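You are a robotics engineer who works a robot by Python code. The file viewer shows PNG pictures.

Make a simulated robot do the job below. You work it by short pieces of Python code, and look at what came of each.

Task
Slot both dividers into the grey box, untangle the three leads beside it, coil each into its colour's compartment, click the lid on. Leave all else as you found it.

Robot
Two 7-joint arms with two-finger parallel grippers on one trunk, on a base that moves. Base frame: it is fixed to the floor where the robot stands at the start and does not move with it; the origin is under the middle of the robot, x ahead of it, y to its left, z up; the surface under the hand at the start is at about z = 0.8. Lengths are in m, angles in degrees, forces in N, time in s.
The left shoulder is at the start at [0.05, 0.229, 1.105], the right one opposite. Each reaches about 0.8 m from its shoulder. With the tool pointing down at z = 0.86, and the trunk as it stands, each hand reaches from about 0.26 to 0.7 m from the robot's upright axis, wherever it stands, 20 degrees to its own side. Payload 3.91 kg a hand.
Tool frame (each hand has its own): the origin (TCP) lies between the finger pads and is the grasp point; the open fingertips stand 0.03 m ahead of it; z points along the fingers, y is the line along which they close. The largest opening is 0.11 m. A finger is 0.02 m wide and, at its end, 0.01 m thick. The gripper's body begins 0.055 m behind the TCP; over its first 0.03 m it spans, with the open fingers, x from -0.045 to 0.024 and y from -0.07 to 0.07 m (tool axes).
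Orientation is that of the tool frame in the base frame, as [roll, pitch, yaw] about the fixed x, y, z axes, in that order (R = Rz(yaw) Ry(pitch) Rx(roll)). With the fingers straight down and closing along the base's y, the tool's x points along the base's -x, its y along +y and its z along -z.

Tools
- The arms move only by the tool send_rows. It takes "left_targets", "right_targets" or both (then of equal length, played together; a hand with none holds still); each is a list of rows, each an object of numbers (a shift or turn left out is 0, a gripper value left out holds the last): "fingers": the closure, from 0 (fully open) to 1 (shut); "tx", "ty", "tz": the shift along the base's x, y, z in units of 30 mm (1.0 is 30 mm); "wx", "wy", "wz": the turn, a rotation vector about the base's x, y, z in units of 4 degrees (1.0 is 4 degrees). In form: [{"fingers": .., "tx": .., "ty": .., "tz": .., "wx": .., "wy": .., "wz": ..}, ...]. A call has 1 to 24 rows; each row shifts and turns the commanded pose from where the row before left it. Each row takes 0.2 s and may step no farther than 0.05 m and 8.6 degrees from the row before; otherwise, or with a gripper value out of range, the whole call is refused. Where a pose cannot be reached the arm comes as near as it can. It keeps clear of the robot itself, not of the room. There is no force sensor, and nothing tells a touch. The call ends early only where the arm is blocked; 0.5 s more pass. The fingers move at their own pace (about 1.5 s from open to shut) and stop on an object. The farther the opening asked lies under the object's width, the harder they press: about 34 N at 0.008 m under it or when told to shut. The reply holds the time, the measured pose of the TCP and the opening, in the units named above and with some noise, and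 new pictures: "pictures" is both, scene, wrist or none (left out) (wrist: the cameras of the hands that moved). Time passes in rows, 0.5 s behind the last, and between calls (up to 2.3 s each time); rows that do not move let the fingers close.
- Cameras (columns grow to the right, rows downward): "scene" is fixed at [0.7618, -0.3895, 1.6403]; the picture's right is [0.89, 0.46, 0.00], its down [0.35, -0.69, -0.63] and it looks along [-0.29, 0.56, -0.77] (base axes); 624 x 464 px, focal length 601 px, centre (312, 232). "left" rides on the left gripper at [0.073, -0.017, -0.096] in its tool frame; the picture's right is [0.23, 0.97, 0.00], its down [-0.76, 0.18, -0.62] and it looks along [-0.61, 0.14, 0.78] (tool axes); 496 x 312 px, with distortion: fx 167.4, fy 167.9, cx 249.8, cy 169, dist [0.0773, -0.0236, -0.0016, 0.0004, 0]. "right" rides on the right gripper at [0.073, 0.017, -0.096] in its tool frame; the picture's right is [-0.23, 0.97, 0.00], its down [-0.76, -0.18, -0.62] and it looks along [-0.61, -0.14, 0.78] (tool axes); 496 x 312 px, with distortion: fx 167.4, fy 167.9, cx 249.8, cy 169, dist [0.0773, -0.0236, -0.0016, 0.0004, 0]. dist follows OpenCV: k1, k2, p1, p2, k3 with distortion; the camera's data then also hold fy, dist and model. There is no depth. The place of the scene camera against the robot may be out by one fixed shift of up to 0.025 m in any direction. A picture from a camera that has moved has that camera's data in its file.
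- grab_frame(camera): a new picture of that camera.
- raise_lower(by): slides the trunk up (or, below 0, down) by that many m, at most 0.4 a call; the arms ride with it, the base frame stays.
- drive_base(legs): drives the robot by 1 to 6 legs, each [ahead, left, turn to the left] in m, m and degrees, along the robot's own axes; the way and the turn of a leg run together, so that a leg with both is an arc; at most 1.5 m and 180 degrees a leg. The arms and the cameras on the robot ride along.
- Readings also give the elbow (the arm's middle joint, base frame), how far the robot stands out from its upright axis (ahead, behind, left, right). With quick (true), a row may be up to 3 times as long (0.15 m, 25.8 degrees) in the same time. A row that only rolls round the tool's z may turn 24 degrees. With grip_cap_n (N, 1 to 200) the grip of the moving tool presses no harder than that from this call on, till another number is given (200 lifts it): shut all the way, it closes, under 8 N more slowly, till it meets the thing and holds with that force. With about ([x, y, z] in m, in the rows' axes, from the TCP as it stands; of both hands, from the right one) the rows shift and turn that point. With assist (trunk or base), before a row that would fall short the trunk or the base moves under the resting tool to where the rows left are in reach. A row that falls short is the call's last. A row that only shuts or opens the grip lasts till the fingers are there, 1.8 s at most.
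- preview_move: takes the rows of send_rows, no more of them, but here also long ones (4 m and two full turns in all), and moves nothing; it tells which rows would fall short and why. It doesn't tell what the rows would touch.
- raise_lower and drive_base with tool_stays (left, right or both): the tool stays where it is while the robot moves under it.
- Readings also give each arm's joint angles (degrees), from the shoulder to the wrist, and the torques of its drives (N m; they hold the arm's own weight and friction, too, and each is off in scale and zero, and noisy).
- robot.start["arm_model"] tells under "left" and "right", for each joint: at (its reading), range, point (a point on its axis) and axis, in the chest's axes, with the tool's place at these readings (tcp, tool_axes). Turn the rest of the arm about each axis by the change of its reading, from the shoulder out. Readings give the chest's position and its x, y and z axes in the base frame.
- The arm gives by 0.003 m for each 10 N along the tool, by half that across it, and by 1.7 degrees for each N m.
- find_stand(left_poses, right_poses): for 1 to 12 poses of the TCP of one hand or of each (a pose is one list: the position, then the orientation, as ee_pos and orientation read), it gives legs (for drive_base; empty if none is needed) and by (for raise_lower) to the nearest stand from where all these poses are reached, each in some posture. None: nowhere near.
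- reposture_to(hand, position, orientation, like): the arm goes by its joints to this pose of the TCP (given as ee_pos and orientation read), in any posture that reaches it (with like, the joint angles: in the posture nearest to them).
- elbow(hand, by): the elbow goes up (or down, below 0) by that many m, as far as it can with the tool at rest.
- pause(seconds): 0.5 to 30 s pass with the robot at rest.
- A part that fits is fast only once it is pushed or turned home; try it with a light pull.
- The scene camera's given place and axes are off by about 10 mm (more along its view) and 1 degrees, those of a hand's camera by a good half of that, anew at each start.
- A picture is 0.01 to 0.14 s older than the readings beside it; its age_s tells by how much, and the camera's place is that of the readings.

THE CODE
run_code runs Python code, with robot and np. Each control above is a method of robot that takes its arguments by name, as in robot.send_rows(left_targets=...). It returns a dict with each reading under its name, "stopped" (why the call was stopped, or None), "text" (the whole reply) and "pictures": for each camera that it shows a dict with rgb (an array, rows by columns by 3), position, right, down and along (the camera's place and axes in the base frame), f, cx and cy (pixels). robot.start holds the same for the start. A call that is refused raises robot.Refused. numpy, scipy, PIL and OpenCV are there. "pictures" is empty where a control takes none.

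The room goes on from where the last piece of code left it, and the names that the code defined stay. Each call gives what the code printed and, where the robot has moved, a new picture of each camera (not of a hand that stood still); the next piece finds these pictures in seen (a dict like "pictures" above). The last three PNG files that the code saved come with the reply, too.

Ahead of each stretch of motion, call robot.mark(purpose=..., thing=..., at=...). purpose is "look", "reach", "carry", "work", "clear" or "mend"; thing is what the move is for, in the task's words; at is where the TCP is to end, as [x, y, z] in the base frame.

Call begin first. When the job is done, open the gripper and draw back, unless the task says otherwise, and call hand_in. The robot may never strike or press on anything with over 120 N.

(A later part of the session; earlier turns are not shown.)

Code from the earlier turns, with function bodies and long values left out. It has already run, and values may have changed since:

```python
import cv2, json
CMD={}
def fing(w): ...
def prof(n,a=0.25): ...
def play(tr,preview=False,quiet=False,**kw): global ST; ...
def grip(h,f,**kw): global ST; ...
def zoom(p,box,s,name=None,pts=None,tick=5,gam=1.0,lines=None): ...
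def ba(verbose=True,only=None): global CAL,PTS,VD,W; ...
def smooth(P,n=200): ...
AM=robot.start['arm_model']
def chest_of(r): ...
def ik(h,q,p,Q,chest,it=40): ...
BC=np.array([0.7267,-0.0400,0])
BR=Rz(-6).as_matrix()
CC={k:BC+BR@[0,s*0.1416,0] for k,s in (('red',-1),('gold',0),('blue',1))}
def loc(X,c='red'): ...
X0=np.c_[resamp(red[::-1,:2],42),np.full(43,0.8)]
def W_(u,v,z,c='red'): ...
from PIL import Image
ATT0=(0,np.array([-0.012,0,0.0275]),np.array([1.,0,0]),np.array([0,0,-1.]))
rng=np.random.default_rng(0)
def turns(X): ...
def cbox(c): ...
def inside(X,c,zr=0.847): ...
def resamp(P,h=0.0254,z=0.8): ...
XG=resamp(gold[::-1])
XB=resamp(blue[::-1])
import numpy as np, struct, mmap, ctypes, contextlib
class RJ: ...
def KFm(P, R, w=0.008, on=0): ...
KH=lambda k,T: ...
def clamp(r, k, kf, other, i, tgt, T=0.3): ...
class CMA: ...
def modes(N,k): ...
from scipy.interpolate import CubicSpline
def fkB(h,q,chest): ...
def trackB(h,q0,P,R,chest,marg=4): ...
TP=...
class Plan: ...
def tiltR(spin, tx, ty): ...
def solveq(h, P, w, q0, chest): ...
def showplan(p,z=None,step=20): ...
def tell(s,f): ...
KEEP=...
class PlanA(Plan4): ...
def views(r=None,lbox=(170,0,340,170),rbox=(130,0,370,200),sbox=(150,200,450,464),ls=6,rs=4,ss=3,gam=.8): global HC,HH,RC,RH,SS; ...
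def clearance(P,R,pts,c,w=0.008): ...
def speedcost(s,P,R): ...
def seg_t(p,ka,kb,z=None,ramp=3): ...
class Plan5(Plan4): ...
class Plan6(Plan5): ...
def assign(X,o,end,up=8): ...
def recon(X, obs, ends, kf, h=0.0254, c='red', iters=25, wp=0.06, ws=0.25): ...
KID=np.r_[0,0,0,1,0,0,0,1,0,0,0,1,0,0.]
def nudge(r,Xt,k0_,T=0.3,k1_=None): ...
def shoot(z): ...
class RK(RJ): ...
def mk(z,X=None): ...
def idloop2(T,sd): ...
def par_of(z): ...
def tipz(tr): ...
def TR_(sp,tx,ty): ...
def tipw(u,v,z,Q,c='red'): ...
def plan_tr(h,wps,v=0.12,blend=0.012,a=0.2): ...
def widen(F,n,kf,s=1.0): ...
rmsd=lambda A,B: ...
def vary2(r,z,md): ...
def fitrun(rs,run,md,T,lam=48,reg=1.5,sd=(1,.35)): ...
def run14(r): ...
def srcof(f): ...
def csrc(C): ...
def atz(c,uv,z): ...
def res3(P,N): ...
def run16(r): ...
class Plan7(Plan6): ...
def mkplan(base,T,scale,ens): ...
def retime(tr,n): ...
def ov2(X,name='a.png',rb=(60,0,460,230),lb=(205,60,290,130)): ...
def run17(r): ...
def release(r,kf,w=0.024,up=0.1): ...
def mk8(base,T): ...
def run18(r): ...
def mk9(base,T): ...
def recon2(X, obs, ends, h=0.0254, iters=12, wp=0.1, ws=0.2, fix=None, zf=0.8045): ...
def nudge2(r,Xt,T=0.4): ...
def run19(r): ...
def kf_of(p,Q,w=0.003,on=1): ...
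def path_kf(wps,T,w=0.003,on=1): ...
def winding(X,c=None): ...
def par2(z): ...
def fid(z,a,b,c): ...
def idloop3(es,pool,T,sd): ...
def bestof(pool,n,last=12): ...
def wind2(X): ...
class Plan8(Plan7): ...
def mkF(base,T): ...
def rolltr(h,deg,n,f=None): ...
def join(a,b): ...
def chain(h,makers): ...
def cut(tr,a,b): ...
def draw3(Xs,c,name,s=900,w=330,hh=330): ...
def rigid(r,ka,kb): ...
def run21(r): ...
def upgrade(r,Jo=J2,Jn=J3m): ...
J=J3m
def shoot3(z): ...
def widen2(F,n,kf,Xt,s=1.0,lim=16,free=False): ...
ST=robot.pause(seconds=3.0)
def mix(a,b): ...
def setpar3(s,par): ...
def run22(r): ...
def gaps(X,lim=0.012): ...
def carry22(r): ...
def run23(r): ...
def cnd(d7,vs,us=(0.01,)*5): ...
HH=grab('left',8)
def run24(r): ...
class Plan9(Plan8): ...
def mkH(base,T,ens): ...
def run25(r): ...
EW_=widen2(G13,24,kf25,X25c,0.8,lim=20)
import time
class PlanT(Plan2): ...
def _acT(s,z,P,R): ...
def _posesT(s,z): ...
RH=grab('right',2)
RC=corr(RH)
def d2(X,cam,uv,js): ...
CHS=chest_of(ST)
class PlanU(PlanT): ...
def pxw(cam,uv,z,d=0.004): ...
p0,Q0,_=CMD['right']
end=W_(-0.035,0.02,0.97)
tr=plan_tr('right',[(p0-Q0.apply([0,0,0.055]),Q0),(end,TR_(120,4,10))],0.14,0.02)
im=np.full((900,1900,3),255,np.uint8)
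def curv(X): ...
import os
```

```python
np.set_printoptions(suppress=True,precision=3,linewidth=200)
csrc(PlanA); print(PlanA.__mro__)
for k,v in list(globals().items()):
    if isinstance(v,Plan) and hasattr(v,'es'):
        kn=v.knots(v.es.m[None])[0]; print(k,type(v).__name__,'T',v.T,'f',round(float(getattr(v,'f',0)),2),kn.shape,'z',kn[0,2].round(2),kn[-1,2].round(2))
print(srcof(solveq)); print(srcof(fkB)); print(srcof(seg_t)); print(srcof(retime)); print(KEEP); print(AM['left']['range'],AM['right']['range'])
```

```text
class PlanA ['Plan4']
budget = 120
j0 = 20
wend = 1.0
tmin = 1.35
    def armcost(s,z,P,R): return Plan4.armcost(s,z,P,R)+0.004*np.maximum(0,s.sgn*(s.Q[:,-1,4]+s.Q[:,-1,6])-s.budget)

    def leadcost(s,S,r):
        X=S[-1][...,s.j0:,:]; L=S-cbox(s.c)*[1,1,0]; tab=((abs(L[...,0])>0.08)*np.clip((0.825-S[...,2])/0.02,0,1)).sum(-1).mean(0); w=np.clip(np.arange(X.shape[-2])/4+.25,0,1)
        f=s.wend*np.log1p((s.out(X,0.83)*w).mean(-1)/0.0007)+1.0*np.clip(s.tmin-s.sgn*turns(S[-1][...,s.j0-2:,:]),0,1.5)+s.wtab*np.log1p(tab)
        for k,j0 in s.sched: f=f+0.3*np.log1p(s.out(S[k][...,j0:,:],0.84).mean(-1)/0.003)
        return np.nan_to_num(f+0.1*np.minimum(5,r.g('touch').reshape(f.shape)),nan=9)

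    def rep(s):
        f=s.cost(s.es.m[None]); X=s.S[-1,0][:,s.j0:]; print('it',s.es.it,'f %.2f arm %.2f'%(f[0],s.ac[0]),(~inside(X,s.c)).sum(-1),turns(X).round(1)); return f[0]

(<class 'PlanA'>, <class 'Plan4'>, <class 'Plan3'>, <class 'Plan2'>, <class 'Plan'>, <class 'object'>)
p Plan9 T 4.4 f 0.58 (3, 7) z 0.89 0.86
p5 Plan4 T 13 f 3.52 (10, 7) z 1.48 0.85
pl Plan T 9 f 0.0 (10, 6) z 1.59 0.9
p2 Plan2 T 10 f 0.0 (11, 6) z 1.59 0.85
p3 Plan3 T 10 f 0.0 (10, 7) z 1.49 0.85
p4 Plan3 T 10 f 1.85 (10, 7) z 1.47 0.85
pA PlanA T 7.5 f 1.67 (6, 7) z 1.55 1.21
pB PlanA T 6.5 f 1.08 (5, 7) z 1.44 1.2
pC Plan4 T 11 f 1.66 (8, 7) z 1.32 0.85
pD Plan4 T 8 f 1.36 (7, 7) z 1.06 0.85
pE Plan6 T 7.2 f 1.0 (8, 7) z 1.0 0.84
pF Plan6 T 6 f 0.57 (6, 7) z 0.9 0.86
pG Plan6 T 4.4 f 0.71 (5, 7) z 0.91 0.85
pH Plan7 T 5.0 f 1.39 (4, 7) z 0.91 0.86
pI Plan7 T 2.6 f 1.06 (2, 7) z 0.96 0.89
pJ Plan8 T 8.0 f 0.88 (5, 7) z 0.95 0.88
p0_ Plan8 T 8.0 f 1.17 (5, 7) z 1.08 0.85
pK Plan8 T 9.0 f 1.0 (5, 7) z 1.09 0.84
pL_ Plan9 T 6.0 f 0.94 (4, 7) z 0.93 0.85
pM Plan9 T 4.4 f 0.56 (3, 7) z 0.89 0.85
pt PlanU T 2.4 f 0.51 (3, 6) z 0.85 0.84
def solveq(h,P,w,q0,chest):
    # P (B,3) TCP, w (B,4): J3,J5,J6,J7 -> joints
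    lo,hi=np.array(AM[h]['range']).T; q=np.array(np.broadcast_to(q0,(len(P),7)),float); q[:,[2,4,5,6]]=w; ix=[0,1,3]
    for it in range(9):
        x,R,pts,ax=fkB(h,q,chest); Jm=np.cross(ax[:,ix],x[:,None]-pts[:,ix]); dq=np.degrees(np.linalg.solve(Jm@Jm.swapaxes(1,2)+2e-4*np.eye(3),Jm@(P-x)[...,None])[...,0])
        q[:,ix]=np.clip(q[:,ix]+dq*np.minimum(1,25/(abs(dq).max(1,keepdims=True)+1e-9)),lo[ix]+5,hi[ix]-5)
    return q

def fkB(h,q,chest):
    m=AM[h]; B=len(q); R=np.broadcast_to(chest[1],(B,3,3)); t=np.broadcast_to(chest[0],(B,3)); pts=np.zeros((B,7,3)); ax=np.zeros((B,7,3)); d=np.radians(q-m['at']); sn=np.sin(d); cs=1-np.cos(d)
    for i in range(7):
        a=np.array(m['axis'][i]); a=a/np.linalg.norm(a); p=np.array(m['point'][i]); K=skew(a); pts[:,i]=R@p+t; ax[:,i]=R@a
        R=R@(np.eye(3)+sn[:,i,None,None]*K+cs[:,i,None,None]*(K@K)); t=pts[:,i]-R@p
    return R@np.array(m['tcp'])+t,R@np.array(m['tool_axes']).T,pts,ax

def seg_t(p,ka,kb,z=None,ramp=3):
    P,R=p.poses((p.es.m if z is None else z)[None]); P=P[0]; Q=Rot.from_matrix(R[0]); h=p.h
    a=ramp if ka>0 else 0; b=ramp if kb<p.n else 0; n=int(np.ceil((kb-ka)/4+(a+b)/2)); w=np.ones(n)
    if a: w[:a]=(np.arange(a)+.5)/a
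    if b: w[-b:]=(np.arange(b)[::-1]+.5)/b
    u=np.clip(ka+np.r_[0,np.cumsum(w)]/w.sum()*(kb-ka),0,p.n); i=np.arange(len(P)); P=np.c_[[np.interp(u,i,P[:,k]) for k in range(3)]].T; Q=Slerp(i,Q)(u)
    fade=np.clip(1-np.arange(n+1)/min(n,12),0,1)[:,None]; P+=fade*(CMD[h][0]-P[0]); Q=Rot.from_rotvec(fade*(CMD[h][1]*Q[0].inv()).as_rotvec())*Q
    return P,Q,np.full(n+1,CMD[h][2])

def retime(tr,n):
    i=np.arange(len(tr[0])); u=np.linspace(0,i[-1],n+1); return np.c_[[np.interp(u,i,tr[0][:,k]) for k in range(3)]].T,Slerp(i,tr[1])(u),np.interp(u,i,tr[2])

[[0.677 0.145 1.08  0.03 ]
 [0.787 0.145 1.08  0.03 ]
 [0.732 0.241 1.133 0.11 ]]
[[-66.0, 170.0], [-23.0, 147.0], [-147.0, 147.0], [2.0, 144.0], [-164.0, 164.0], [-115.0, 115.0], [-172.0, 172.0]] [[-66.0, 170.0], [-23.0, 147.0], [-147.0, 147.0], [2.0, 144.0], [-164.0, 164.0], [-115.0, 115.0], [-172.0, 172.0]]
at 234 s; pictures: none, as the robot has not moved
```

```python
for nm in ('pB','pC','pD'):
    print(nm); showplan(globals()[nm])
for h in ('left','right'): print(h,np.array(AM[h]['axis']).round(2).tolist(),np.array(AM[h]['point']).round(3).tolist(),AM[h]['at'])
print(CHS); print(TP.round(3).tolist())
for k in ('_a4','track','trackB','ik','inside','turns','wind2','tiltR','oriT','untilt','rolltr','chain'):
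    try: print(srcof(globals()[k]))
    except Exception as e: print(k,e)
```

```text
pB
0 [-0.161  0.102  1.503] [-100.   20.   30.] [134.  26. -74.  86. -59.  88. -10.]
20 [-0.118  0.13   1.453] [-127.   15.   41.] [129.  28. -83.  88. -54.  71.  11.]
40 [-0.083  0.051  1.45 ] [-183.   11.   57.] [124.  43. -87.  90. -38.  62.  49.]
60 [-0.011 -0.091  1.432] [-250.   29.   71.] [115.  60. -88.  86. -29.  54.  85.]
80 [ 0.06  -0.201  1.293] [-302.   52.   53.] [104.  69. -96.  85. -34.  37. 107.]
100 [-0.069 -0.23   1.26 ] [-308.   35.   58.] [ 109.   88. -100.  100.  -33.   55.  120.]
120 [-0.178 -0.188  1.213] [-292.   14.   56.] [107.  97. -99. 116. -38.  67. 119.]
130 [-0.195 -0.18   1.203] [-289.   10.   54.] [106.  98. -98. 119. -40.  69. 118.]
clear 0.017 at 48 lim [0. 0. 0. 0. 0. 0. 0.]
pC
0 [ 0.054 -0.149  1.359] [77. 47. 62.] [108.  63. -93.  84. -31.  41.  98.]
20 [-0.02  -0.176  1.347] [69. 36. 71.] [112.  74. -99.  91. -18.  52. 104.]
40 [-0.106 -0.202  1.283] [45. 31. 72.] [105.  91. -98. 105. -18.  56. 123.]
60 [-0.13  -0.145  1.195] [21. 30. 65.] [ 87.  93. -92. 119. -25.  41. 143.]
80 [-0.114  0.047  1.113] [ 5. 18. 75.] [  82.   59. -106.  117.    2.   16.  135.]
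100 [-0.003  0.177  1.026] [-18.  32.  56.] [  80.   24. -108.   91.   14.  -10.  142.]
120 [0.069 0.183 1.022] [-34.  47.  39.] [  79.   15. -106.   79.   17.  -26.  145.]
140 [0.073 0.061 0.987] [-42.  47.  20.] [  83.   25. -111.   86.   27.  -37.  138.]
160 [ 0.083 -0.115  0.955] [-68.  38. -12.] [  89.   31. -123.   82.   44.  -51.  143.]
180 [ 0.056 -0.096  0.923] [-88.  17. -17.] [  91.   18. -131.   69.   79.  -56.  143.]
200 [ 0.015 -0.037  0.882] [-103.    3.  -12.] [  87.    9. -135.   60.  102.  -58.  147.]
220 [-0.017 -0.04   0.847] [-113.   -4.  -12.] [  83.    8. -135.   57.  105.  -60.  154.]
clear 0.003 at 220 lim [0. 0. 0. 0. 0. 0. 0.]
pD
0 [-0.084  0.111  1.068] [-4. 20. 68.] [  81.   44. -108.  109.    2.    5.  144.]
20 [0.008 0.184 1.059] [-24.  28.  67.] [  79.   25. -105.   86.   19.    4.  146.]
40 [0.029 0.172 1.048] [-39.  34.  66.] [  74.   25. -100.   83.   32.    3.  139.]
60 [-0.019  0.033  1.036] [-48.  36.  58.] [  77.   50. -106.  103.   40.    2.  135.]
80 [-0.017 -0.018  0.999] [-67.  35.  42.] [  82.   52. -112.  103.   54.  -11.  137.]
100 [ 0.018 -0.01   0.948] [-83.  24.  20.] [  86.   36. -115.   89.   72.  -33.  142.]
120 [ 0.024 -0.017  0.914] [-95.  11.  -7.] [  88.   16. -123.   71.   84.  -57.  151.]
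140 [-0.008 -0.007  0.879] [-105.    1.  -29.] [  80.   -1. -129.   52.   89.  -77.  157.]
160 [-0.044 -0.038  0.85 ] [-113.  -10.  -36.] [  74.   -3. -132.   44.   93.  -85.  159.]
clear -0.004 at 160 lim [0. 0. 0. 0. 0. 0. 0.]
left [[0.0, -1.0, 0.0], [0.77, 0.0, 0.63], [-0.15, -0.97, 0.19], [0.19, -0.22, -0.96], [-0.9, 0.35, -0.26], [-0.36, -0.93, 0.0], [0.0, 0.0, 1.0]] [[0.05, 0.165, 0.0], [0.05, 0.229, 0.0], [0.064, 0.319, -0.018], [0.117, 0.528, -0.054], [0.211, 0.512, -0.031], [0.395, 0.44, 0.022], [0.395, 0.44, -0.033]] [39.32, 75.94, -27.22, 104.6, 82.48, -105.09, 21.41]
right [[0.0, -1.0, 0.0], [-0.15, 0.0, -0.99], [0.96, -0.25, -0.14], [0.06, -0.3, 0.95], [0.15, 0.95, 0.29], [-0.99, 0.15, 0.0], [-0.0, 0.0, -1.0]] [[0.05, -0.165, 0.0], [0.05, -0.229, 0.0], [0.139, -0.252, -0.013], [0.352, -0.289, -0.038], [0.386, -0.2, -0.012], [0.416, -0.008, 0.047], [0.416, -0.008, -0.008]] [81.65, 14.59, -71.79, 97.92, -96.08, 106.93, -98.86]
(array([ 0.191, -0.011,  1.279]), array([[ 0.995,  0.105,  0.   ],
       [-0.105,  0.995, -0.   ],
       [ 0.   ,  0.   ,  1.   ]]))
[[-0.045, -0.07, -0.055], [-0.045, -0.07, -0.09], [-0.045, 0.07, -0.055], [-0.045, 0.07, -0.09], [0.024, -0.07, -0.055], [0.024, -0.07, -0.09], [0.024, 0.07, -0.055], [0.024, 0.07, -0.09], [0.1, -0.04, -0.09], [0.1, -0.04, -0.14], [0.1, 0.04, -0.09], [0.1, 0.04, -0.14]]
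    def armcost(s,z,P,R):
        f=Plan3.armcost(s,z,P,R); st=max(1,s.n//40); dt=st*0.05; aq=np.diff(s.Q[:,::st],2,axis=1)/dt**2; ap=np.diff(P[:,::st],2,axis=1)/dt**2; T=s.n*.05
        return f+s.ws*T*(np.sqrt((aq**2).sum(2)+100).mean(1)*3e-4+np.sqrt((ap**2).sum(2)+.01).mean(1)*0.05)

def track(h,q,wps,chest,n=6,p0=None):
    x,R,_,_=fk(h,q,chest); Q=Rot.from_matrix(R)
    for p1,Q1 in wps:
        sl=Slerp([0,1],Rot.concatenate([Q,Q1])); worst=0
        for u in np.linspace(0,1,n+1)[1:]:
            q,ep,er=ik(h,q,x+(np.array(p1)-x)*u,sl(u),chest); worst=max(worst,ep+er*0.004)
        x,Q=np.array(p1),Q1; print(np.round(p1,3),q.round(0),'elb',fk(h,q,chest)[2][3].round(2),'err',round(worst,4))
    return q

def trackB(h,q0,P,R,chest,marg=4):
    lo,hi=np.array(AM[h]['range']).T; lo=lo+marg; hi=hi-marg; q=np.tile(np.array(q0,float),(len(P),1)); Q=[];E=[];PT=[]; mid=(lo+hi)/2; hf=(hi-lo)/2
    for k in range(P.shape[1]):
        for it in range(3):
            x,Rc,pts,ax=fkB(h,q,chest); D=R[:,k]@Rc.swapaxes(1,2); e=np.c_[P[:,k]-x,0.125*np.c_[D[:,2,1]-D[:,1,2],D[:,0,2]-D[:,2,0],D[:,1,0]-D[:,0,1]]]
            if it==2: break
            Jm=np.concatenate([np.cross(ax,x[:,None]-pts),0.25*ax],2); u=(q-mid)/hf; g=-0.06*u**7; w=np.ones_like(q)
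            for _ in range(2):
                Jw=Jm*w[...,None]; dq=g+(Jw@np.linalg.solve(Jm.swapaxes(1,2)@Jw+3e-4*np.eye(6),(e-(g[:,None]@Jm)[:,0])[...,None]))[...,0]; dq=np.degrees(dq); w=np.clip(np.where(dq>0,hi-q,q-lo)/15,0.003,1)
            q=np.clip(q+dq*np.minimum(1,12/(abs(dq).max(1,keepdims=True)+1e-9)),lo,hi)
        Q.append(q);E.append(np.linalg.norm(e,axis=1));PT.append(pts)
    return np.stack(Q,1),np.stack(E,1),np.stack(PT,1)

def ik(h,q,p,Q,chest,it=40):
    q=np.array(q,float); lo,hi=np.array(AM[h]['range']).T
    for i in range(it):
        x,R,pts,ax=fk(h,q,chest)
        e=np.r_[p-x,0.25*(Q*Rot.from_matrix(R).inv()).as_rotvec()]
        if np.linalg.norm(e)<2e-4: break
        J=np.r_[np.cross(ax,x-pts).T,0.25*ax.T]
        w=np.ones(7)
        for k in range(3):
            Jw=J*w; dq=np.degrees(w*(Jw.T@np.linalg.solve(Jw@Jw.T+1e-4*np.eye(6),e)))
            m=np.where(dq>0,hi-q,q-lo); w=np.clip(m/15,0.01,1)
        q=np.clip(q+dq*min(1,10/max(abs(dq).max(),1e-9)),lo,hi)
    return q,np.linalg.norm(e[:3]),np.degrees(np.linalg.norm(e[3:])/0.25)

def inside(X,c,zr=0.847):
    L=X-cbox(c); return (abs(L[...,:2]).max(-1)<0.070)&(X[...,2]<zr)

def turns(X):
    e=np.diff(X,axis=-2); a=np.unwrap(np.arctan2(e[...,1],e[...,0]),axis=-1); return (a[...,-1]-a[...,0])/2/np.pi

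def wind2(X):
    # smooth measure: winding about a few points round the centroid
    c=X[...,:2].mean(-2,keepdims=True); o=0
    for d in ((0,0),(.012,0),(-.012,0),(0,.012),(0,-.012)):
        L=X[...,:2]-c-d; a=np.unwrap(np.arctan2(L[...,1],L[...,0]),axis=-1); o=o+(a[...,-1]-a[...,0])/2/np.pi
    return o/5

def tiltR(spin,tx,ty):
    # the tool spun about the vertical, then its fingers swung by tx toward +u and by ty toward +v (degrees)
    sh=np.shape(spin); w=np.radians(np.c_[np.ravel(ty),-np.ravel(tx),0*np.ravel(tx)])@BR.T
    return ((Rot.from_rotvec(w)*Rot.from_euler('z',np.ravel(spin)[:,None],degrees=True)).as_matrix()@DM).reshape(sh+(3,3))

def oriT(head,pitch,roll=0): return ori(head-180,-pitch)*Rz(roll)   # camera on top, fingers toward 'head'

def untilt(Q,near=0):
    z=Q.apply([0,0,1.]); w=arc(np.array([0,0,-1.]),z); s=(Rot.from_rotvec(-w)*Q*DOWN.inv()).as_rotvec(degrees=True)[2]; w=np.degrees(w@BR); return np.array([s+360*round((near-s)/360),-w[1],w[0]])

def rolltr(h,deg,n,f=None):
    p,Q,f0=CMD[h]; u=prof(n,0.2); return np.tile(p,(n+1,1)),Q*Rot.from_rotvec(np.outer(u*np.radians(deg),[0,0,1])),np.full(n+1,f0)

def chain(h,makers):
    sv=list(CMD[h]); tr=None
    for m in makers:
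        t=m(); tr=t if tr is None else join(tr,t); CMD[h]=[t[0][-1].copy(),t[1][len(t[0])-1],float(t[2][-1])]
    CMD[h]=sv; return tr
at 234 s; pictures: none, as the robot has not moved
```

```python
gS=[(385.3,286.5),(384.5,296),(383.5,305),(382.7,315),(381,327),(376,340),(368,349.5),(355,358),(340,363),(322,365.5),(300,363.5),(275,360),(255,357),(238,356),(220,358),(203,365),(190,376),(183.5,390),(185,404),(193,417),(207,425),(222,427.5),(238,424),(252,416),(263,403),(272,391),(281,381),(292,377),(303,381),(311,392),(315,405),(312,417),(300,429),(285,436),(260,443),(232,450),(208,462)]
gR=[(484,1),(469,15),(456,27),(440,42),(420,60),(400,74),(380,85),(360,93),(340,99),(320,106.5),(303,116),(291,126),(286,138),(289,148),(296,154),(304,154.5),(314,150),(324,140),(335,128),(350,119),(368,112),(387,110),(403,114),(413,122),(415.5,132),(409,144),(393,154),(372,161),(345,165.5),(320,164),(290,163),(260,169),(249,176),(245.5,186),(245.5,196)]
PS_=np.array([atz(W['S'],p,0.8005) for p in gS])[::-1]; PR_=np.array([atz(RC,p,0.8005) for p in gR])
bR=[(134,2),(134,20),(129,38),(119,54),(107,70),(99,85),(99,98),(104,112),(113,127),(124,142),(130,155),(126,162.5),(117,164),(103,160),(88,150),(77,139),(73.5,130),(78,123),(88,113),(99,103),(110,100.5),(125,104),(140,113),(152,124),(158,135),(154,144),(145,151),(140.5,160),(142,172),(145,184)]
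PB_=np.array([atz(RC,p,0.8005) for p in bR])
im=np.full((1000,1300,3),255,np.uint8); f=lambda P:np.c_[650-P[:,1]*1400,950-(P[:,0]-.38)*1400].astype(np.int32)
for P_,col in ((PS_,(255,0,0)),(PR_,(0,160,0)),(XG,(0,0,0)),(PB_,(0,0,255)),(XB,(0,0,0))): cv2.polylines(im,[f(P_)],False,col,1,cv2.LINE_AA)
for c in ('red','gold','blue'): cv2.polylines(im,[f(np.array([W_(a,b,0,c) for a,b in ((.07,.07),(.07,-.07),(-.07,-.07),(-.07,.07))]))],True,(128,128,128),1)
Image.fromarray(im).save('a.png'); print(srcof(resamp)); print(PR_[:3],PS_[-3:],XG[[0,-1]],XB[[0,-1]], X0[:3], CC)
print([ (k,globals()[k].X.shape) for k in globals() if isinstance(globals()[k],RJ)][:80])
```

```text
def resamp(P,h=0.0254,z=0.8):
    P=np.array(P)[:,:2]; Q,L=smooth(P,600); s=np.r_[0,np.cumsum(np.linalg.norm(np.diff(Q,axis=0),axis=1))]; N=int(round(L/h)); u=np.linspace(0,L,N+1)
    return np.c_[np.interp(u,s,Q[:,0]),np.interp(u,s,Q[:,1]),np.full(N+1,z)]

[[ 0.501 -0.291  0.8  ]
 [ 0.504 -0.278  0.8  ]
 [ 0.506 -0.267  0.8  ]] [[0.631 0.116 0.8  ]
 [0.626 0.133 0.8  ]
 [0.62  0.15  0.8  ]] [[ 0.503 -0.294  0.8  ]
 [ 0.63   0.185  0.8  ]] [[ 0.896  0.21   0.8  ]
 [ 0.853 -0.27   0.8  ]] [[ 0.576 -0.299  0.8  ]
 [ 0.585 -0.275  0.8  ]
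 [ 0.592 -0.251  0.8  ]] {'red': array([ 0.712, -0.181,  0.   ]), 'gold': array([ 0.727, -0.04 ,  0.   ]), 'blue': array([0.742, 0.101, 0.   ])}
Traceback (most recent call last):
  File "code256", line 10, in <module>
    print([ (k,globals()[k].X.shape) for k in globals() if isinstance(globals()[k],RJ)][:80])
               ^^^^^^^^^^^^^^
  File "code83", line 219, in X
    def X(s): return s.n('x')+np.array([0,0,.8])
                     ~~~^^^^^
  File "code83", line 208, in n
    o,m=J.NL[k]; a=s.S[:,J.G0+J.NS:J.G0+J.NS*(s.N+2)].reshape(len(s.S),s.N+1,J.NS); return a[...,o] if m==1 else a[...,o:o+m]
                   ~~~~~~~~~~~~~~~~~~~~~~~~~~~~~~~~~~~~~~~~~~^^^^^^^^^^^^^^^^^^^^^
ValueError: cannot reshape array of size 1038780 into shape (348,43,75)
at 234 s; pictures: a.png
```

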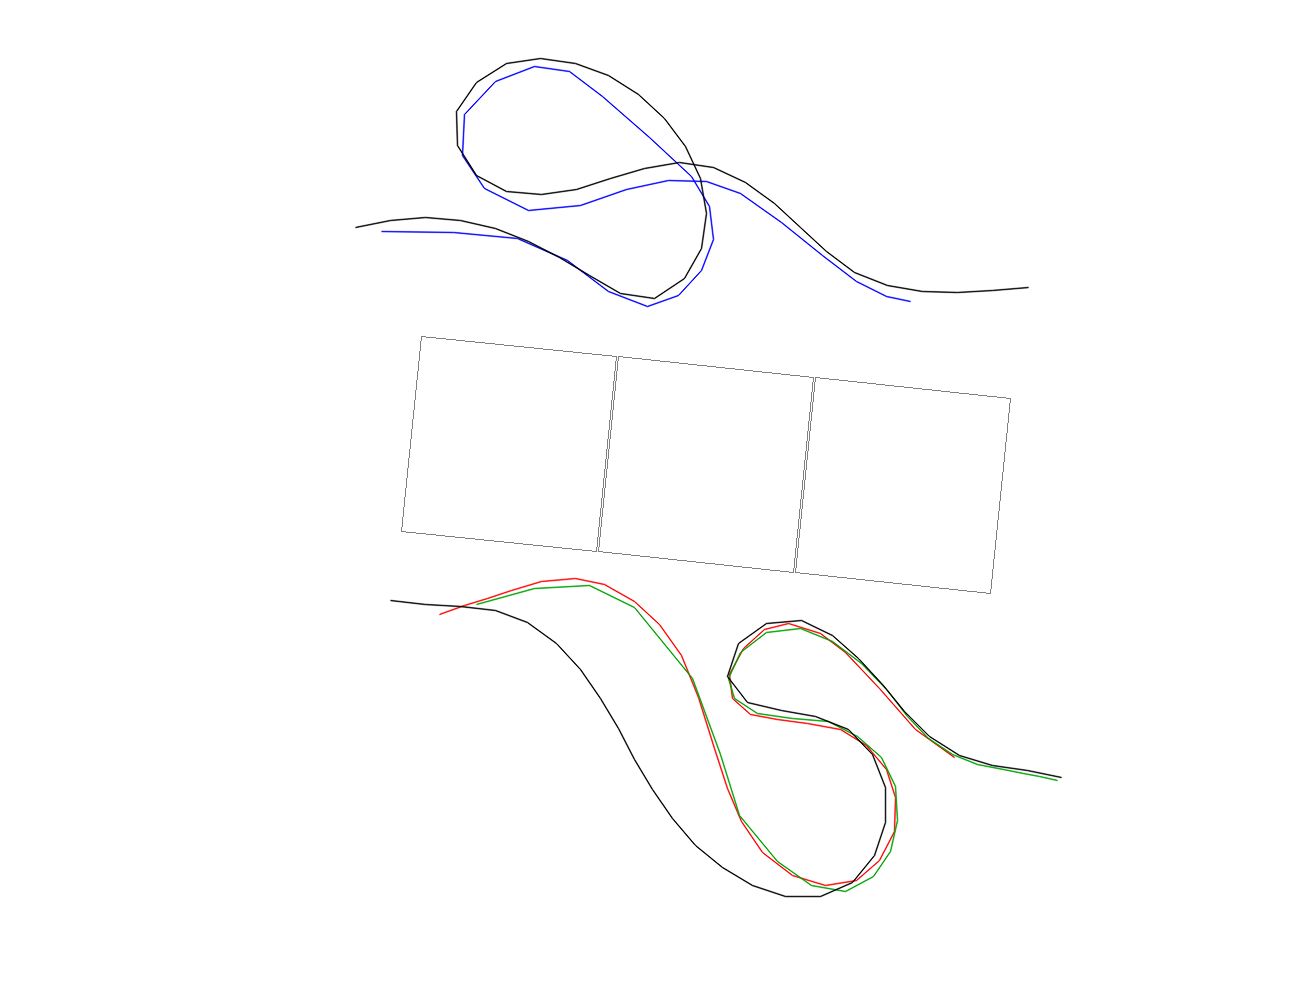

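```python
print(ST['text']); print(robot.start['text'][:1500] if 'text' in robot.start else robot.start.keys())
def avgtrace(A,B,h=0.005):
    A=resamp(A,h); B=resamp(B,h); from scipy.spatial import cKDTree
    d,i=cKDTree(B).query(A); ok=(i>0)&(i<len(B)-1); A=A.copy(); A[ok]=(A[ok]+B[i[ok]])/2; return A
Gc=np.vstack([PR_[:5]+[0.001,0,0],avgtrace(PS_,PR_)[8::4],PS_[-1:]])
GC=resamp(Gc); print(len(GC),np.linalg.norm(np.diff(GC,axis=0),axis=1).sum(), np.degrees(curv(GC)).round().astype(int).tolist())
print(GC[:3],GC[-3:])
```

```text
clock: 233.7
left_ee_pos: [0.7309, 0.1528, 1.086]
left_orientation: [-179.7, -60.7, -90.6]
left_opening: 0.0998
left_joint angles: [98.3, 55.0, -121.9, 81.2, -10.7, 54.4, -100.0]
left_joint torques: [13.22, -1.01, 6.37, -0.97, 0.67, 0.11, 0.0]
left_elbow: [0.4797, 0.4349, 1.2957]
right_ee_pos: [0.6786, -0.1575, 0.9713]
right_orientation: [-170.7, 5.7, -59.8]
right_opening: 0.0237
right_joint angles: [72.1, 31.0, -86.6, 88.4, 76.7, -73.0, -68.3]
right_joint torques: [12.39, 0.08, 7.98, 0.51, -0.38, 0.55, 0.12]
right_elbow: [0.462, -0.4116, 1.1954]
right joints allow a turn about the tool's z of: [290.0, -100.0]
trunk travel left (down, up): [-0.5, 0.003]
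robot x, y, heading: [0.1913, -0.0139, -6.0]
stands out: [0.585, 0.295, 0.541, 0.434]
chest position: [0.1899, -0.0112, 1.28]
chest axes: [[0.9945, -0.1047, 0.0], [0.1047, 0.9945, 0.0], [0.0, 0.0, 1.0]]
clock: 0.0
left_ee_pos: [0.3949, 0.44, 0.936]
left_orientation: [-179.9, 0.0, 179.9]
left_opening: 0.1098
left_joint angles: [39.3, 75.9, -27.2, 104.6, 82.5, -105.1, 21.4]
left_joint torques: [8.16, 7.91, 6.19, 0.58, -0.02, -0.05, 0.01]
left_elbow: [0.1211, 0.5249, 1.052]
right_ee_pos: [0.4156, -0.0065, 0.9619]
right_orientation: [180.0, -0.1, -180.0]
right_opening: 0.1101
right_joint angles: [81.7, 14.6, -71.8, 97.9, -96.1, 106.9, -98.9]
right_joint torques: [12.07, -1.4, 8.58, -0.73, -0.23, 0.15, 0.07]
right_elbow: [0.3522, -0.2868, 1.0673]
trunk travel left (down, up): [-0.325, 0.178]
robot x, y, heading: [-0.0015, -0.0013, -0.0]
stands out: [0.461, 0.295, 0.592, 0.348]
chest position: [-0.0001, -0.0003, 1.1053]
chest axes: [[1.0, 0.0, 0.0], [0.0, 1.0, 0.0], [0.0, 0.0, 1.0]]
38 0.9455711737105853 [2, -9, -15, -13, -4, 6, 10, 21, 36, 32, 43, 56, 23, -5, -21, -22, -25, -22, -24, -31, -36, -22, -15, -13, -10, -2, 3, 4, 9, 11, 13, 18, 20, 12, 1, 1]
[[ 0.502 -0.291  0.8  ]
 [ 0.507 -0.266  0.8  ]
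 [ 0.512 -0.241  0.8  ]] [[0.635 0.101 0.8  ]
 [0.627 0.126 0.8  ]
 [0.62  0.15  0.8  ]]
at 234 s; pictures: none, as the robot has not moved
```

```python
toB=lambda X:(X-BC)@BR
def rsN(P,N):
    Q,L=smooth(np.array(P)[:,:2],600); s=np.r_[0,np.cumsum(np.linalg.norm(np.diff(Q,axis=0),axis=1))]; u=np.linspace(0,L,N+1); return np.c_[np.interp(u,s,Q[:,0]),np.interp(u,s,Q[:,1]),np.full(N+1,.8)]
def mkens(Xc,Xn,n,s=1.):
    u=lambda a,b:np.exp(np.log(a*b)/2+s*np.log(b/a)*(rng.random(n)-.5))
    par=np.c_[u(.22e-3,.45e-3),u(.009,.016),np.full(n,.0105),u(.6e-3,1.4e-3),u(.009,.04),np.ones(n),np.full(n,200.),u(.25,.6),u(.5,.85),u(.7,1.4),u(6,12),u(.5,2),u(.4,1.5)]
    r=RK(toB(Xc),par); rn=RK(toB(Xn),par[:1]); k=14
    r.n('Oi')[:]=rn.n('Oi')*u(1.0,1.5)[:,None,None]; r.n('Oi')[:,:r.N-1,0]+=0.04*s*rng.standard_normal((n,k))@modes(r.N,k); r.n('Oi')[:,:r.N-1,1]+=0.015*s*rng.standard_normal((n,k))@modes(r.N,k)
    r.n('off')[:,-2:]=(r.par[:,8]*rng.uniform(0,1.,n))[:,None]
    # friction in the joints starts out balancing the spring, as far as it can
    Z=r.n('O0')-r.n('Oi'); KS=r.g('KS')[:,None,None]; Ee=-Z*KS/(1-KS); my=r.g('MY')[:,None,None]; Ee=np.clip(Ee,-my,my); Ee[...,2]=0; r.n('O0')[:]-=Ee
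    r.run(KH(KID,.5)); return r
GN=rsN(XG,37); EG0=mkens(GC,GN,32); print(rmsd(EG0.X,toB(GC)).round(1))
WID={0:0.008,1:0.016}
def attA(N): return (N-2,np.array([0.028,0,0.0275]),np.array([-1.,0,0]),np.array([0,0,-1.]))
def grasp_pose(X,k,c):
    a,b=(X[0],X[1]) if k==0 else (X[-1],X[-2]); t=(a-b)[:2]; t/=np.linalg.norm(t); p=a[:2]-t*(0.012 if k==0 else 0.022); L=loc(np.r_[p,0],c)[0]
    return np.array([L[0],L[1],0.8285,np.degrees(np.arctan2(t[1],t[0])),0,0])
def PQ(k,c): return W_(*k[:3],c),TR_(*k[3:])
gL=grasp_pose(GC,1,'gold'); gRr=grasp_pose(GC,0,'gold'); print(gL,gRr)
CHS=chest_of(ST)
for h,g in (('left',gL),('right',gRr)):
    print(h,ik(h,[56,40,-72,89,64,-85,120],*PQ(g,'gold'),CHS))
    for kk in ([0,.03,.85],[0.03,0,.85],[-.03,0,.85]):
        for tx in (0,15,30):
            sg=1 if h=='left' else -1
            q,ep,er=ik(h,[63,10,-85,50,70,-70,0],*PQ(kk+[0,tx,-sg*tx*.5],'gold'),CHS); print('  ',kk,tx,q.round(),round(ep,3))
```

```text
[0.6 0.7 0.6 0.5 0.5 0.6 0.6 0.5 0.5 0.5 0.6 0.6 0.7 0.5 0.4 0.5 0.6 0.5 0.5 0.5 0.5 0.6 0.6 0.5 0.6 0.5 0.5 0.5 0.6 0.7 0.5 0.6]
[ -0.117   0.158   0.829 107.003   0.      0.   ] [  -0.196   -0.262    0.829 -101.843    0.       0.   ]
left (array([ 41.525,  37.585, -71.158,  91.376,  52.336, -78.241, 164.344]), np.float64(0.00015323167200962225), np.float64(0.018891866288643644))
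   [0, 0.03, 0.85] 0 [ 61.   7. -83.  50.  65. -74.  51.] 0.0
   [0, 0.03, 0.85] 15 [ 56.  18. -82.  69.  52. -61.  62.] 0.0
   [0, 0.03, 0.85] 30 [ 48.  24. -78.  80.  32. -49.  72.] 0.0
   [0.03, 0, 0.85] 0 [ 63.  -7. -82.  25.  68. -71.  40.] 0.0
   [0.03, 0, 0.85] 15 [ 58.   9. -82.  56.  55. -59.  58.] 0.0
   [0.03, 0, 0.85] 30 [ 51.  16. -79.  69.  35. -47.  69.] 0.0
   [-0.03, 0, 0.85] 0 [ 59.   7. -84.  58.  63. -76.  59.] 0.0
   [-0.03, 0, 0.85] 15 [ 55.  16. -83.  75.  48. -64.  70.] 0.0
   [-0.03, 0, 0.85] 30 [ 46.  22. -79.  84.  26. -53.  78.] 0.0
right (array([ 36.201,  52.671, -75.071, 107.952,  50.358, -72.889, 152.933]), np.float64(1.0309120996201483e-06), np.float64(9.434889481489277e-05))
   [0, 0.03, 0.85] 0 [ 63. -23. -86.  10.  71. -68.  30.] 0.002
   [0, 0.03, 0.85] 15 [ 59.  -2. -86.  51.  52. -60.  54.] 0.0
   [0, 0.03, 0.85] 30 [ 52.   5. -84.  66.  30. -51.  68.] 0.0
   [0.03, 0, 0.85] 0 [ 64. -17. -86.  14.  72. -68.  28.] 0.011
   [0.03, 0, 0.85] 15 [ 60.  -1. -84.  45.  56. -58.  46.] 0.0
   [0.03, 0, 0.85] 30 [ 54.   7. -83.  62.  35. -47.  62.] 0.0
   [-0.03, 0, 0.85] 0 [ 60.  -4. -86.  46.  64. -74.  47.] 0.0
   [-0.03, 0, 0.85] 15 [ 56.   7. -86.  67.  48. -64.  60.] 0.0
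   [-0.03, 0, 0.85] 30 [ 49.  13. -84.  78.  26. -54.  71.] 0.0
at 234 s; pictures: none, as the robot has not moved
```

```python
def spheres(P,R,PT):
    # centres (...,7,3) and radii of a hand and forearm
    z=R[...,2]; x=R[...,0]; y=R[...,1]
    return np.stack([P+0.005*z,P-0.04*z,P-0.09*z+0.04*y,P-0.09*z-0.04*y,P-0.115*z+0.07*x,PT[...,5,:],(PT[...,5,:]+PT[...,3,:])/2],-2)
SR=np.array([.03,.03,.055,.055,.04,.065,.06])
class P2H:
    wi=0.3; ww=1.0; wn=0.2; wlow=0.15; zend=0.858; wtop=0; sgn=-1; wmin=0.6; ztop=0.838; wz=0.5; w1=0.8; ws=1.0; wtouch=0.15; wt=0; tmin=0; gap=0.02; mid=None
    def __init__(s,ens,c,tools,start,q0,base,T,scale,rel=None):
        # tools {hand:0|1}; start {hand:6}; base {hand:(K,6)} for the moving hands
        s.__dict__.update(locals()); s.n=n=int(round(T/0.05)); s.mv=list(base); K=len(base[s.mv[0]]); s.K=K
        s.Bm=CubicSpline(np.linspace(0,1,K+1),np.eye(K+1),bc_type='natural')(prof(n,min(.25,0.6/T))); s.dim=K*6*len(s.mv); s.mask=np.ones(ens.N+1); s.wr=(0,ens.N); s.chest=CHS; s.fix={}
        for h in start:
            if h not in base:
                p,Q=PQ(start[h],c); x,R,pts,ax=fkB(h,np.array(q0[h],float)[None],CHS); s.fix[h]=(kf_of(p,Q,WID[tools[h]] if h in tools else 0.05,1),spheres(p[None],Q.as_matrix()[None],pts)[0])
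    def knots(s,z):
        z=z.reshape(len(z),len(s.mv),s.K,6); return {h:np.concatenate([np.broadcast_to(s.start[h],(len(z),1,6)),s.base[h]+z[:,i]*s.scale],1) for i,h in enumerate(s.mv)}
    def poses(s,z):
        out={}; s.Y={}
        for h,k in s.knots(z).items(): Y=s.Bm@k; s.Y[h]=Y; out[h]=(CC[s.c]*[1,1,0]+Y[...,:3]@BR.T,tiltR(Y[...,3],Y[...,4],Y[...,5]))
        return out
    def armcost(s,PR):
        f=0; sp={}; s.dbg={}
        for h,(P,R) in PR.items():
            Pp,Rr=P[:,4::4],R[:,4::4]; Q,E_,PT=trackB(h,s.q0[h],Pp,Rr,s.chest,7); cl=clearance(Pp,Rr,PT,s.c,WID[s.tools[h]]); c0=s.chest[0]; hb=Pp-Rr[...,2]*.1
            cl=np.minimum(cl,np.minimum.reduce([np.linalg.norm((a-c0)[...,:2]*[1,.85],axis=-1)-r_ for a,r_ in ((Pp,.25),(hb,.29),(PT[:,:,5],.225))])); sp[h]=spheres(Pp,Rr,PT); s.dbg[h]=(Q,E_,cl)
            Y=s.Y[h][:,::4]; L=np.linalg.norm(np.diff(Y[...,:3],axis=1),axis=2).sum(1); ap=np.diff(Y*[1,1,1,.002,.003,.003],2,axis=1)/.04
            f=f+150*np.maximum(0,E_-0.002).mean(1)+10*np.maximum(0,E_-0.002).max(1)+300*np.maximum(0,-cl).mean(1)+20*np.maximum(0,-cl).max(1)+0.15*L+speedcost(s,P,R)+s.ws*0.012*np.sqrt((ap**2).sum(2)+.005).sum(1)
            f=f+0.02*np.maximum(0,22-abs(Q[...,5])).mean(1)+0.02*np.maximum(0,22-Q[...,3]).mean(1)
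            if h==s.rel: f=f+8*np.maximum(0,P[:,-1,2]+0.03*R[:,-1,2,2]+0.03-s.zend)
        for h in s.fix: sp[h]=s.fix[h][1]
        if len(sp)==2:
            d=(np.linalg.norm(sp['left'][...,:,None,:]-sp['right'][...,None,:,:],axis=-1)-SR[:,None]-SR).min((-1,-2))-s.gap; s.dbg['gap']=d; f=f+300*np.maximum(0,-d).mean(1)+20*np.maximum(0,-d).max(1)
        return f
    def kfs(s,PR,M):
        K=[KH(KID,s.n*.05)]*2
        for h,k in s.tools.items(): K[k]=np.repeat(KFm(*PR[h],WID[k],1).astype('f4'),M,0) if h in PR else KH(s.fix[h][0],s.n*.05)
        return K
    def roll(s,PR,ens,snaps=6):
        B=len(PR[s.mv[0]][0]); M=len(ens.S); r=ens.pick(np.tile(range(M),B)); r.g('touch')[:]=0; K=s.kfs(PR,M); S=r.run(K[0],K[1],snaps); s.held=r.pick(range(len(r.S))) if B==1 else None
        if s.rel:
            k=s.tools[s.rel]; r.free(k); K=[np.repeat(a[...,-1:,:],21,-2).copy() for a in K]; a=K[k]; a[...,12]=np.interp(range(21),[0,3],[WID[k],WID[k]+.01]); a[...,:3]-=a[...,9:12]*np.interp(range(21),[4,14],[0,0.09])[:,None]
            S=np.concatenate([S,r.run(K[0],K[1])])
        return S.reshape(len(S),B,M,-1,3),r
    def out(s,X,zt):
        L=X-cbox(s.c)*[1,1,0]; a=np.maximum(0,abs(L[...,:2]).max(-1)-0.069); return a+np.minimum(a,0.008)*2+s.wz*np.maximum(0,X[...,2]-zt)
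    def wind(s,X):
        X=X[...,s.wr[0]:s.wr[1]+1,:2]-cbox(s.c)[:2]; o=0
        for d in ((.012,.012),(-.012,.012),(.012,-.012),(-.012,-.012)):
            L=X-d; a=np.unwrap(np.arctan2(L[...,1],L[...,0]),axis=-1); o=o+(a[...,-1]-a[...,0])/2/np.pi
        return s.sgn*o/4
    def leadcost(s,S,r):
        X=S[-1]; m=s.mask/s.mask.sum(); f=s.w1*np.log1p((s.out(X,0.83)*m).sum(-1)/0.001)+s.ww*np.clip(s.wmin-s.wind(X),0,1.5)
        if s.rel: f=f+s.wi*np.log1p((s.out(S[-2],0.835)*m).sum(-1)/0.002)
        if s.mid is not None:
            for k,mm in s.mid: f=f+s.wi/len(s.mid)*np.log1p((s.out(S[k],0.84)*mm).sum(-1)/mm.sum()/0.002)
        if s.wt: f=f+s.wt*np.clip(s.tmin-s.sgn*turns(X[...,s.wr[0]:s.wr[1]+1,:]),0,1)
        t=np.diff(X,axis=-2); t/=np.linalg.norm(t,axis=-1,keepdims=True); a=np.arccos(np.clip((t[...,1:,:]*t[...,:-1,:]).sum(-1),-1,1)); f=f+s.wn*np.minimum(4,(np.maximum(0,a-0.7)**2).sum(-1))
        L=S[1:]-cbox(s.c)*[1,1,0]; low=((abs(L[...,:2]).max(-1)>0.074)*np.clip((0.846-L[...,2])/0.015,0,1)); low=low*np.where(abs(L[...,0])<0.07,1,np.linspace(0,1,len(L))[:,None,None,None]**2)
        f=f+s.wlow*np.log1p(low.sum(-1).mean(0)*2)+s.wtop*np.maximum(0,(X[...,2]*(s.mask>=1)).max(-1)-s.ztop)
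        return np.nan_to_num(f+s.wtouch*np.minimum(5,r.g('touch').reshape(f.shape)),nan=9)
    def cost(s,z,ens=None):
        PR=s.poses(z); s.S,r=s.roll(PR,ens or s.ens); s.lc=s.leadcost(s.S,r); s.ac=s.armcost(PR); return s.lc.mean(1)+s.ac
    def opt(s,T,lam=64,sub=2,sd=(1,.4)):
        if not hasattr(s,'es'): s.es=CMA(np.zeros(s.dim),1,lam)
        t0=time.time(); es=s.es; ms=[]
        while time.time()-t0<T:
            es.sig*=np.interp(time.time()-t0,[0,T],sd)/es.sd.mean(); z=es.ask(); f=s.cost(z,s.ens.pick(rng.choice(len(s.ens.S),sub,replace=False))); tell(es,f); ms.append(np.median(f))
        print('it',es.it,'med %.2f -> %.2f'%(np.mean(ms[:3]),np.mean(ms[-6:]))); s.show()
    @property
    def z(s): return s.es.m if hasattr(s,'es') else np.zeros(s.dim)
    def show(s):
        f=s.cost(s.z[None]); s.f=f[0]; X=s.S[-1,0]; print('f %.2f arm %.2f'%(f[0],s.ac[0]),'out',((~inside(X,s.c,0.85))*(s.mask>=1)).sum(-1)[:24],'wind',s.wind(X).round(1)[:12],'turn',(s.sgn*turns(X[:,s.wr[0]:s.wr[1]+1])).round(1)[:12])
        for h,k in s.knots(s.z[None]).items():
            Q,E_,cl=s.dbg[h]; print(h,'E %.4f cl %.3f'%(E_.max(),cl.min()),'qend',Q[0,-1].round()); print(np.c_[k[0,:,:3].round(3),k[0,:,3:].round()])
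        if 'gap' in s.dbg: print('gap',s.dbg['gap'].min().round(3))
    def end(s):
        st=dict(s.start); q=dict(s.q0)
        for h,k in s.knots(s.z[None]).items(): st[h]=k[0,-1]; q[h]=s.dbg[h][0][0,-1]
        return st,q
def film(S,c,name,s=520,w=280,hh=230):
    # S (T,M,N,3): columns time; for each model a top view and a front view
    rows=[]
    for m in range(S.shape[1]):
        for view in range(2):
            T=[]
            for X in S[:,m]:
                L=X-cbox(c)*[1,1,0]; H=hh if view else 190; im=np.full((H,w,3),255,np.uint8)
                f=[lambda p:(int(w/2-p[1]*s),int(75-p[0]*s)),lambda p:(int(w/2-p[1]*s),int(H-6-(p[2]-.8)*s))][view]
                cv2.rectangle(im,f((.07,.069,.8)),f((-.07,-.069,.847)),(0,0,0),1); key=[L[:,2],-L[:,0]][view]
                for j in np.argsort(key[:-1]+key[1:]):
                    t=j/(len(L)-1); cv2.line(im,f(L[j]),f(L[j+1]),(255,255,255),5); cv2.line(im,f(L[j]),f(L[j+1]),(int(255*(1-t)),int(170*np.sin(np.pi*t)),int(255*t)),2)
                im[-1]=128 if view else 220; im[:,-1]=128; T.append(im)
            rows.append(np.hstack(T))
    Image.fromarray(np.vstack(rows)).save(name)
def take(r,c,tools,g,lift):
    r=r.pick(range(len(r.S))); kf={k:kf_of(*PQ(g[h],c),WID[k],1) for h,k in tools.items()}; n=len(r.S)
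    for h,k in tools.items():
        i,p,t,d=ATT0 if k==0 else attA(r.N); clamp(r,k,kf[k],kf.get(1-k,KID),np.full(n,i),(p,t,d),0.2)
    K=[KH(KID,.8)]*2
    for h,k in tools.items(): K[k]=path_kf([PQ(g[h],c),PQ(lift[h],c)],.8,WID[k])
    r.run(K[0],K[1]); return r
TG={'left':1,'right':0}; gG={'left':gL,'right':gRr}; lG={h:gG[h]+[0,0,0.065,0,0,0] for h in gG}
qG={h:ik(h,[50,35,-85,90,72,-80,140],*PQ(lG[h],'gold'),CHS)[0] for h in gG}; print(qG)
EG1=take(EG0,'gold',TG,gG,lG)
b1={'left':np.array([[-.07,.19,1.08,85,15,-8],[0.02,.17,1.19,55,35,-15],[0.05,.13,1.12,25,35,-20]]),'right':np.array([[-.11,-.25,1.1,-85,15,8],[0.02,-.2,1.24,-55,35,15],[0.05,-.16,1.17,-30,35,20]])}
G1=P2H(EG1,'gold',TG,lG,qG,b1,4.6,np.array([.025,.025,.025,12,8,8])); G1.mask=np.zeros(38); G1.mask[16:26]=1; G1.mask[[15,26]]=.4; G1.wr=(15,26); G1.wmin=.65
t0=time.time(); G1.show(); print(time.time()-t0); film(G1.S[:,0,:3],'gold','a.png')
G1.opt(90); film(G1.S[:,0,:3],'gold','b.png')
```

```text
{'left': array([ 52.824,  42.567, -77.874, 100.474,  60.991, -81.516, 170.185]), 'right': array([ 50.273,  58.05 , -83.246, 117.427,  58.522, -76.001, 157.901])}
f 3.02 arm 0.36 out [4 3 4 3 3 3 3 3 4 3 3 3 3 3 4 4 3 3 3 3 3 3 3 3] wind [-0.1 -0.  -0.   0.4 -0.   0.  -0.  -0.4  0.4  0.  -0.  -0.2] turn [-1.   0.5  0.1  0.6 -0.5  0.5 -0.5  0.4  0.6  0.5 -0.5  0.5]
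left E 0.0103 cl 0.015 qend [ 64.  41. -57.  98.  60. -69.  80.]
[[ -0.117   0.158   0.894 107.      0.      0.   ]
 [ -0.07    0.19    1.08   85.     15.     -8.   ]
 [  0.02    0.17    1.19   55.     35.    -15.   ]
 [  0.05    0.13    1.12   25.     35.    -20.   ]]
right E 0.0001 cl 0.016 qend [ 80.  41. -70.  97.  67. -67.  80.]
[[  -0.196   -0.262    0.894 -102.       0.       0.   ]
 [  -0.11    -0.25     1.1    -85.      15.       8.   ]
 [   0.02    -0.2      1.24   -55.      35.      15.   ]
 [   0.05    -0.16     1.17   -30.      35.      20.   ]]
gap 0.159
0.35196805000305176
it 78 med 3.41 -> 0.50
f 0.45 arm 0.35 out [0 0 0 0 0 0 0 0 0 0 0 0 0 0 0 0 0 0 0 0 0 0 0 0] wind [0.7 0.7 0.4 0.7 0.7 0.7 0.7 0.7 0.7 0.8 0.7 0.7] turn [0.7 0.7 0.8 0.7 0.7 0.7 0.7 0.7 0.7 0.7 0.7 0.7]
left E 0.0083 cl 0.015 qend [ 35.  44. -51.  97.  19. -32. 122.]
[[ -0.117   0.158   0.894 107.      0.      0.   ]
 [ -0.      0.25    1.072  73.     13.    -16.   ]
 [  0.043   0.263   1.138  73.     45.    -14.   ]
 [  0.059   0.169   1.001  56.     60.    -22.   ]]
right E 0.0001 cl 0.015 qend [ 62.  28. -85.  88.   5. -62. 133.]
[[  -0.196   -0.262    0.894 -102.       0.       0.   ]
 [  -0.119   -0.3      1.076  -76.      11.      -1.   ]
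 [  -0.037   -0.287    1.139  -72.      29.      -3.   ]
 [   0.086   -0.139    0.999  -57.      60.      -2.   ]]
gap 0.126
at 234 s; pictures: a.png, b.png
```

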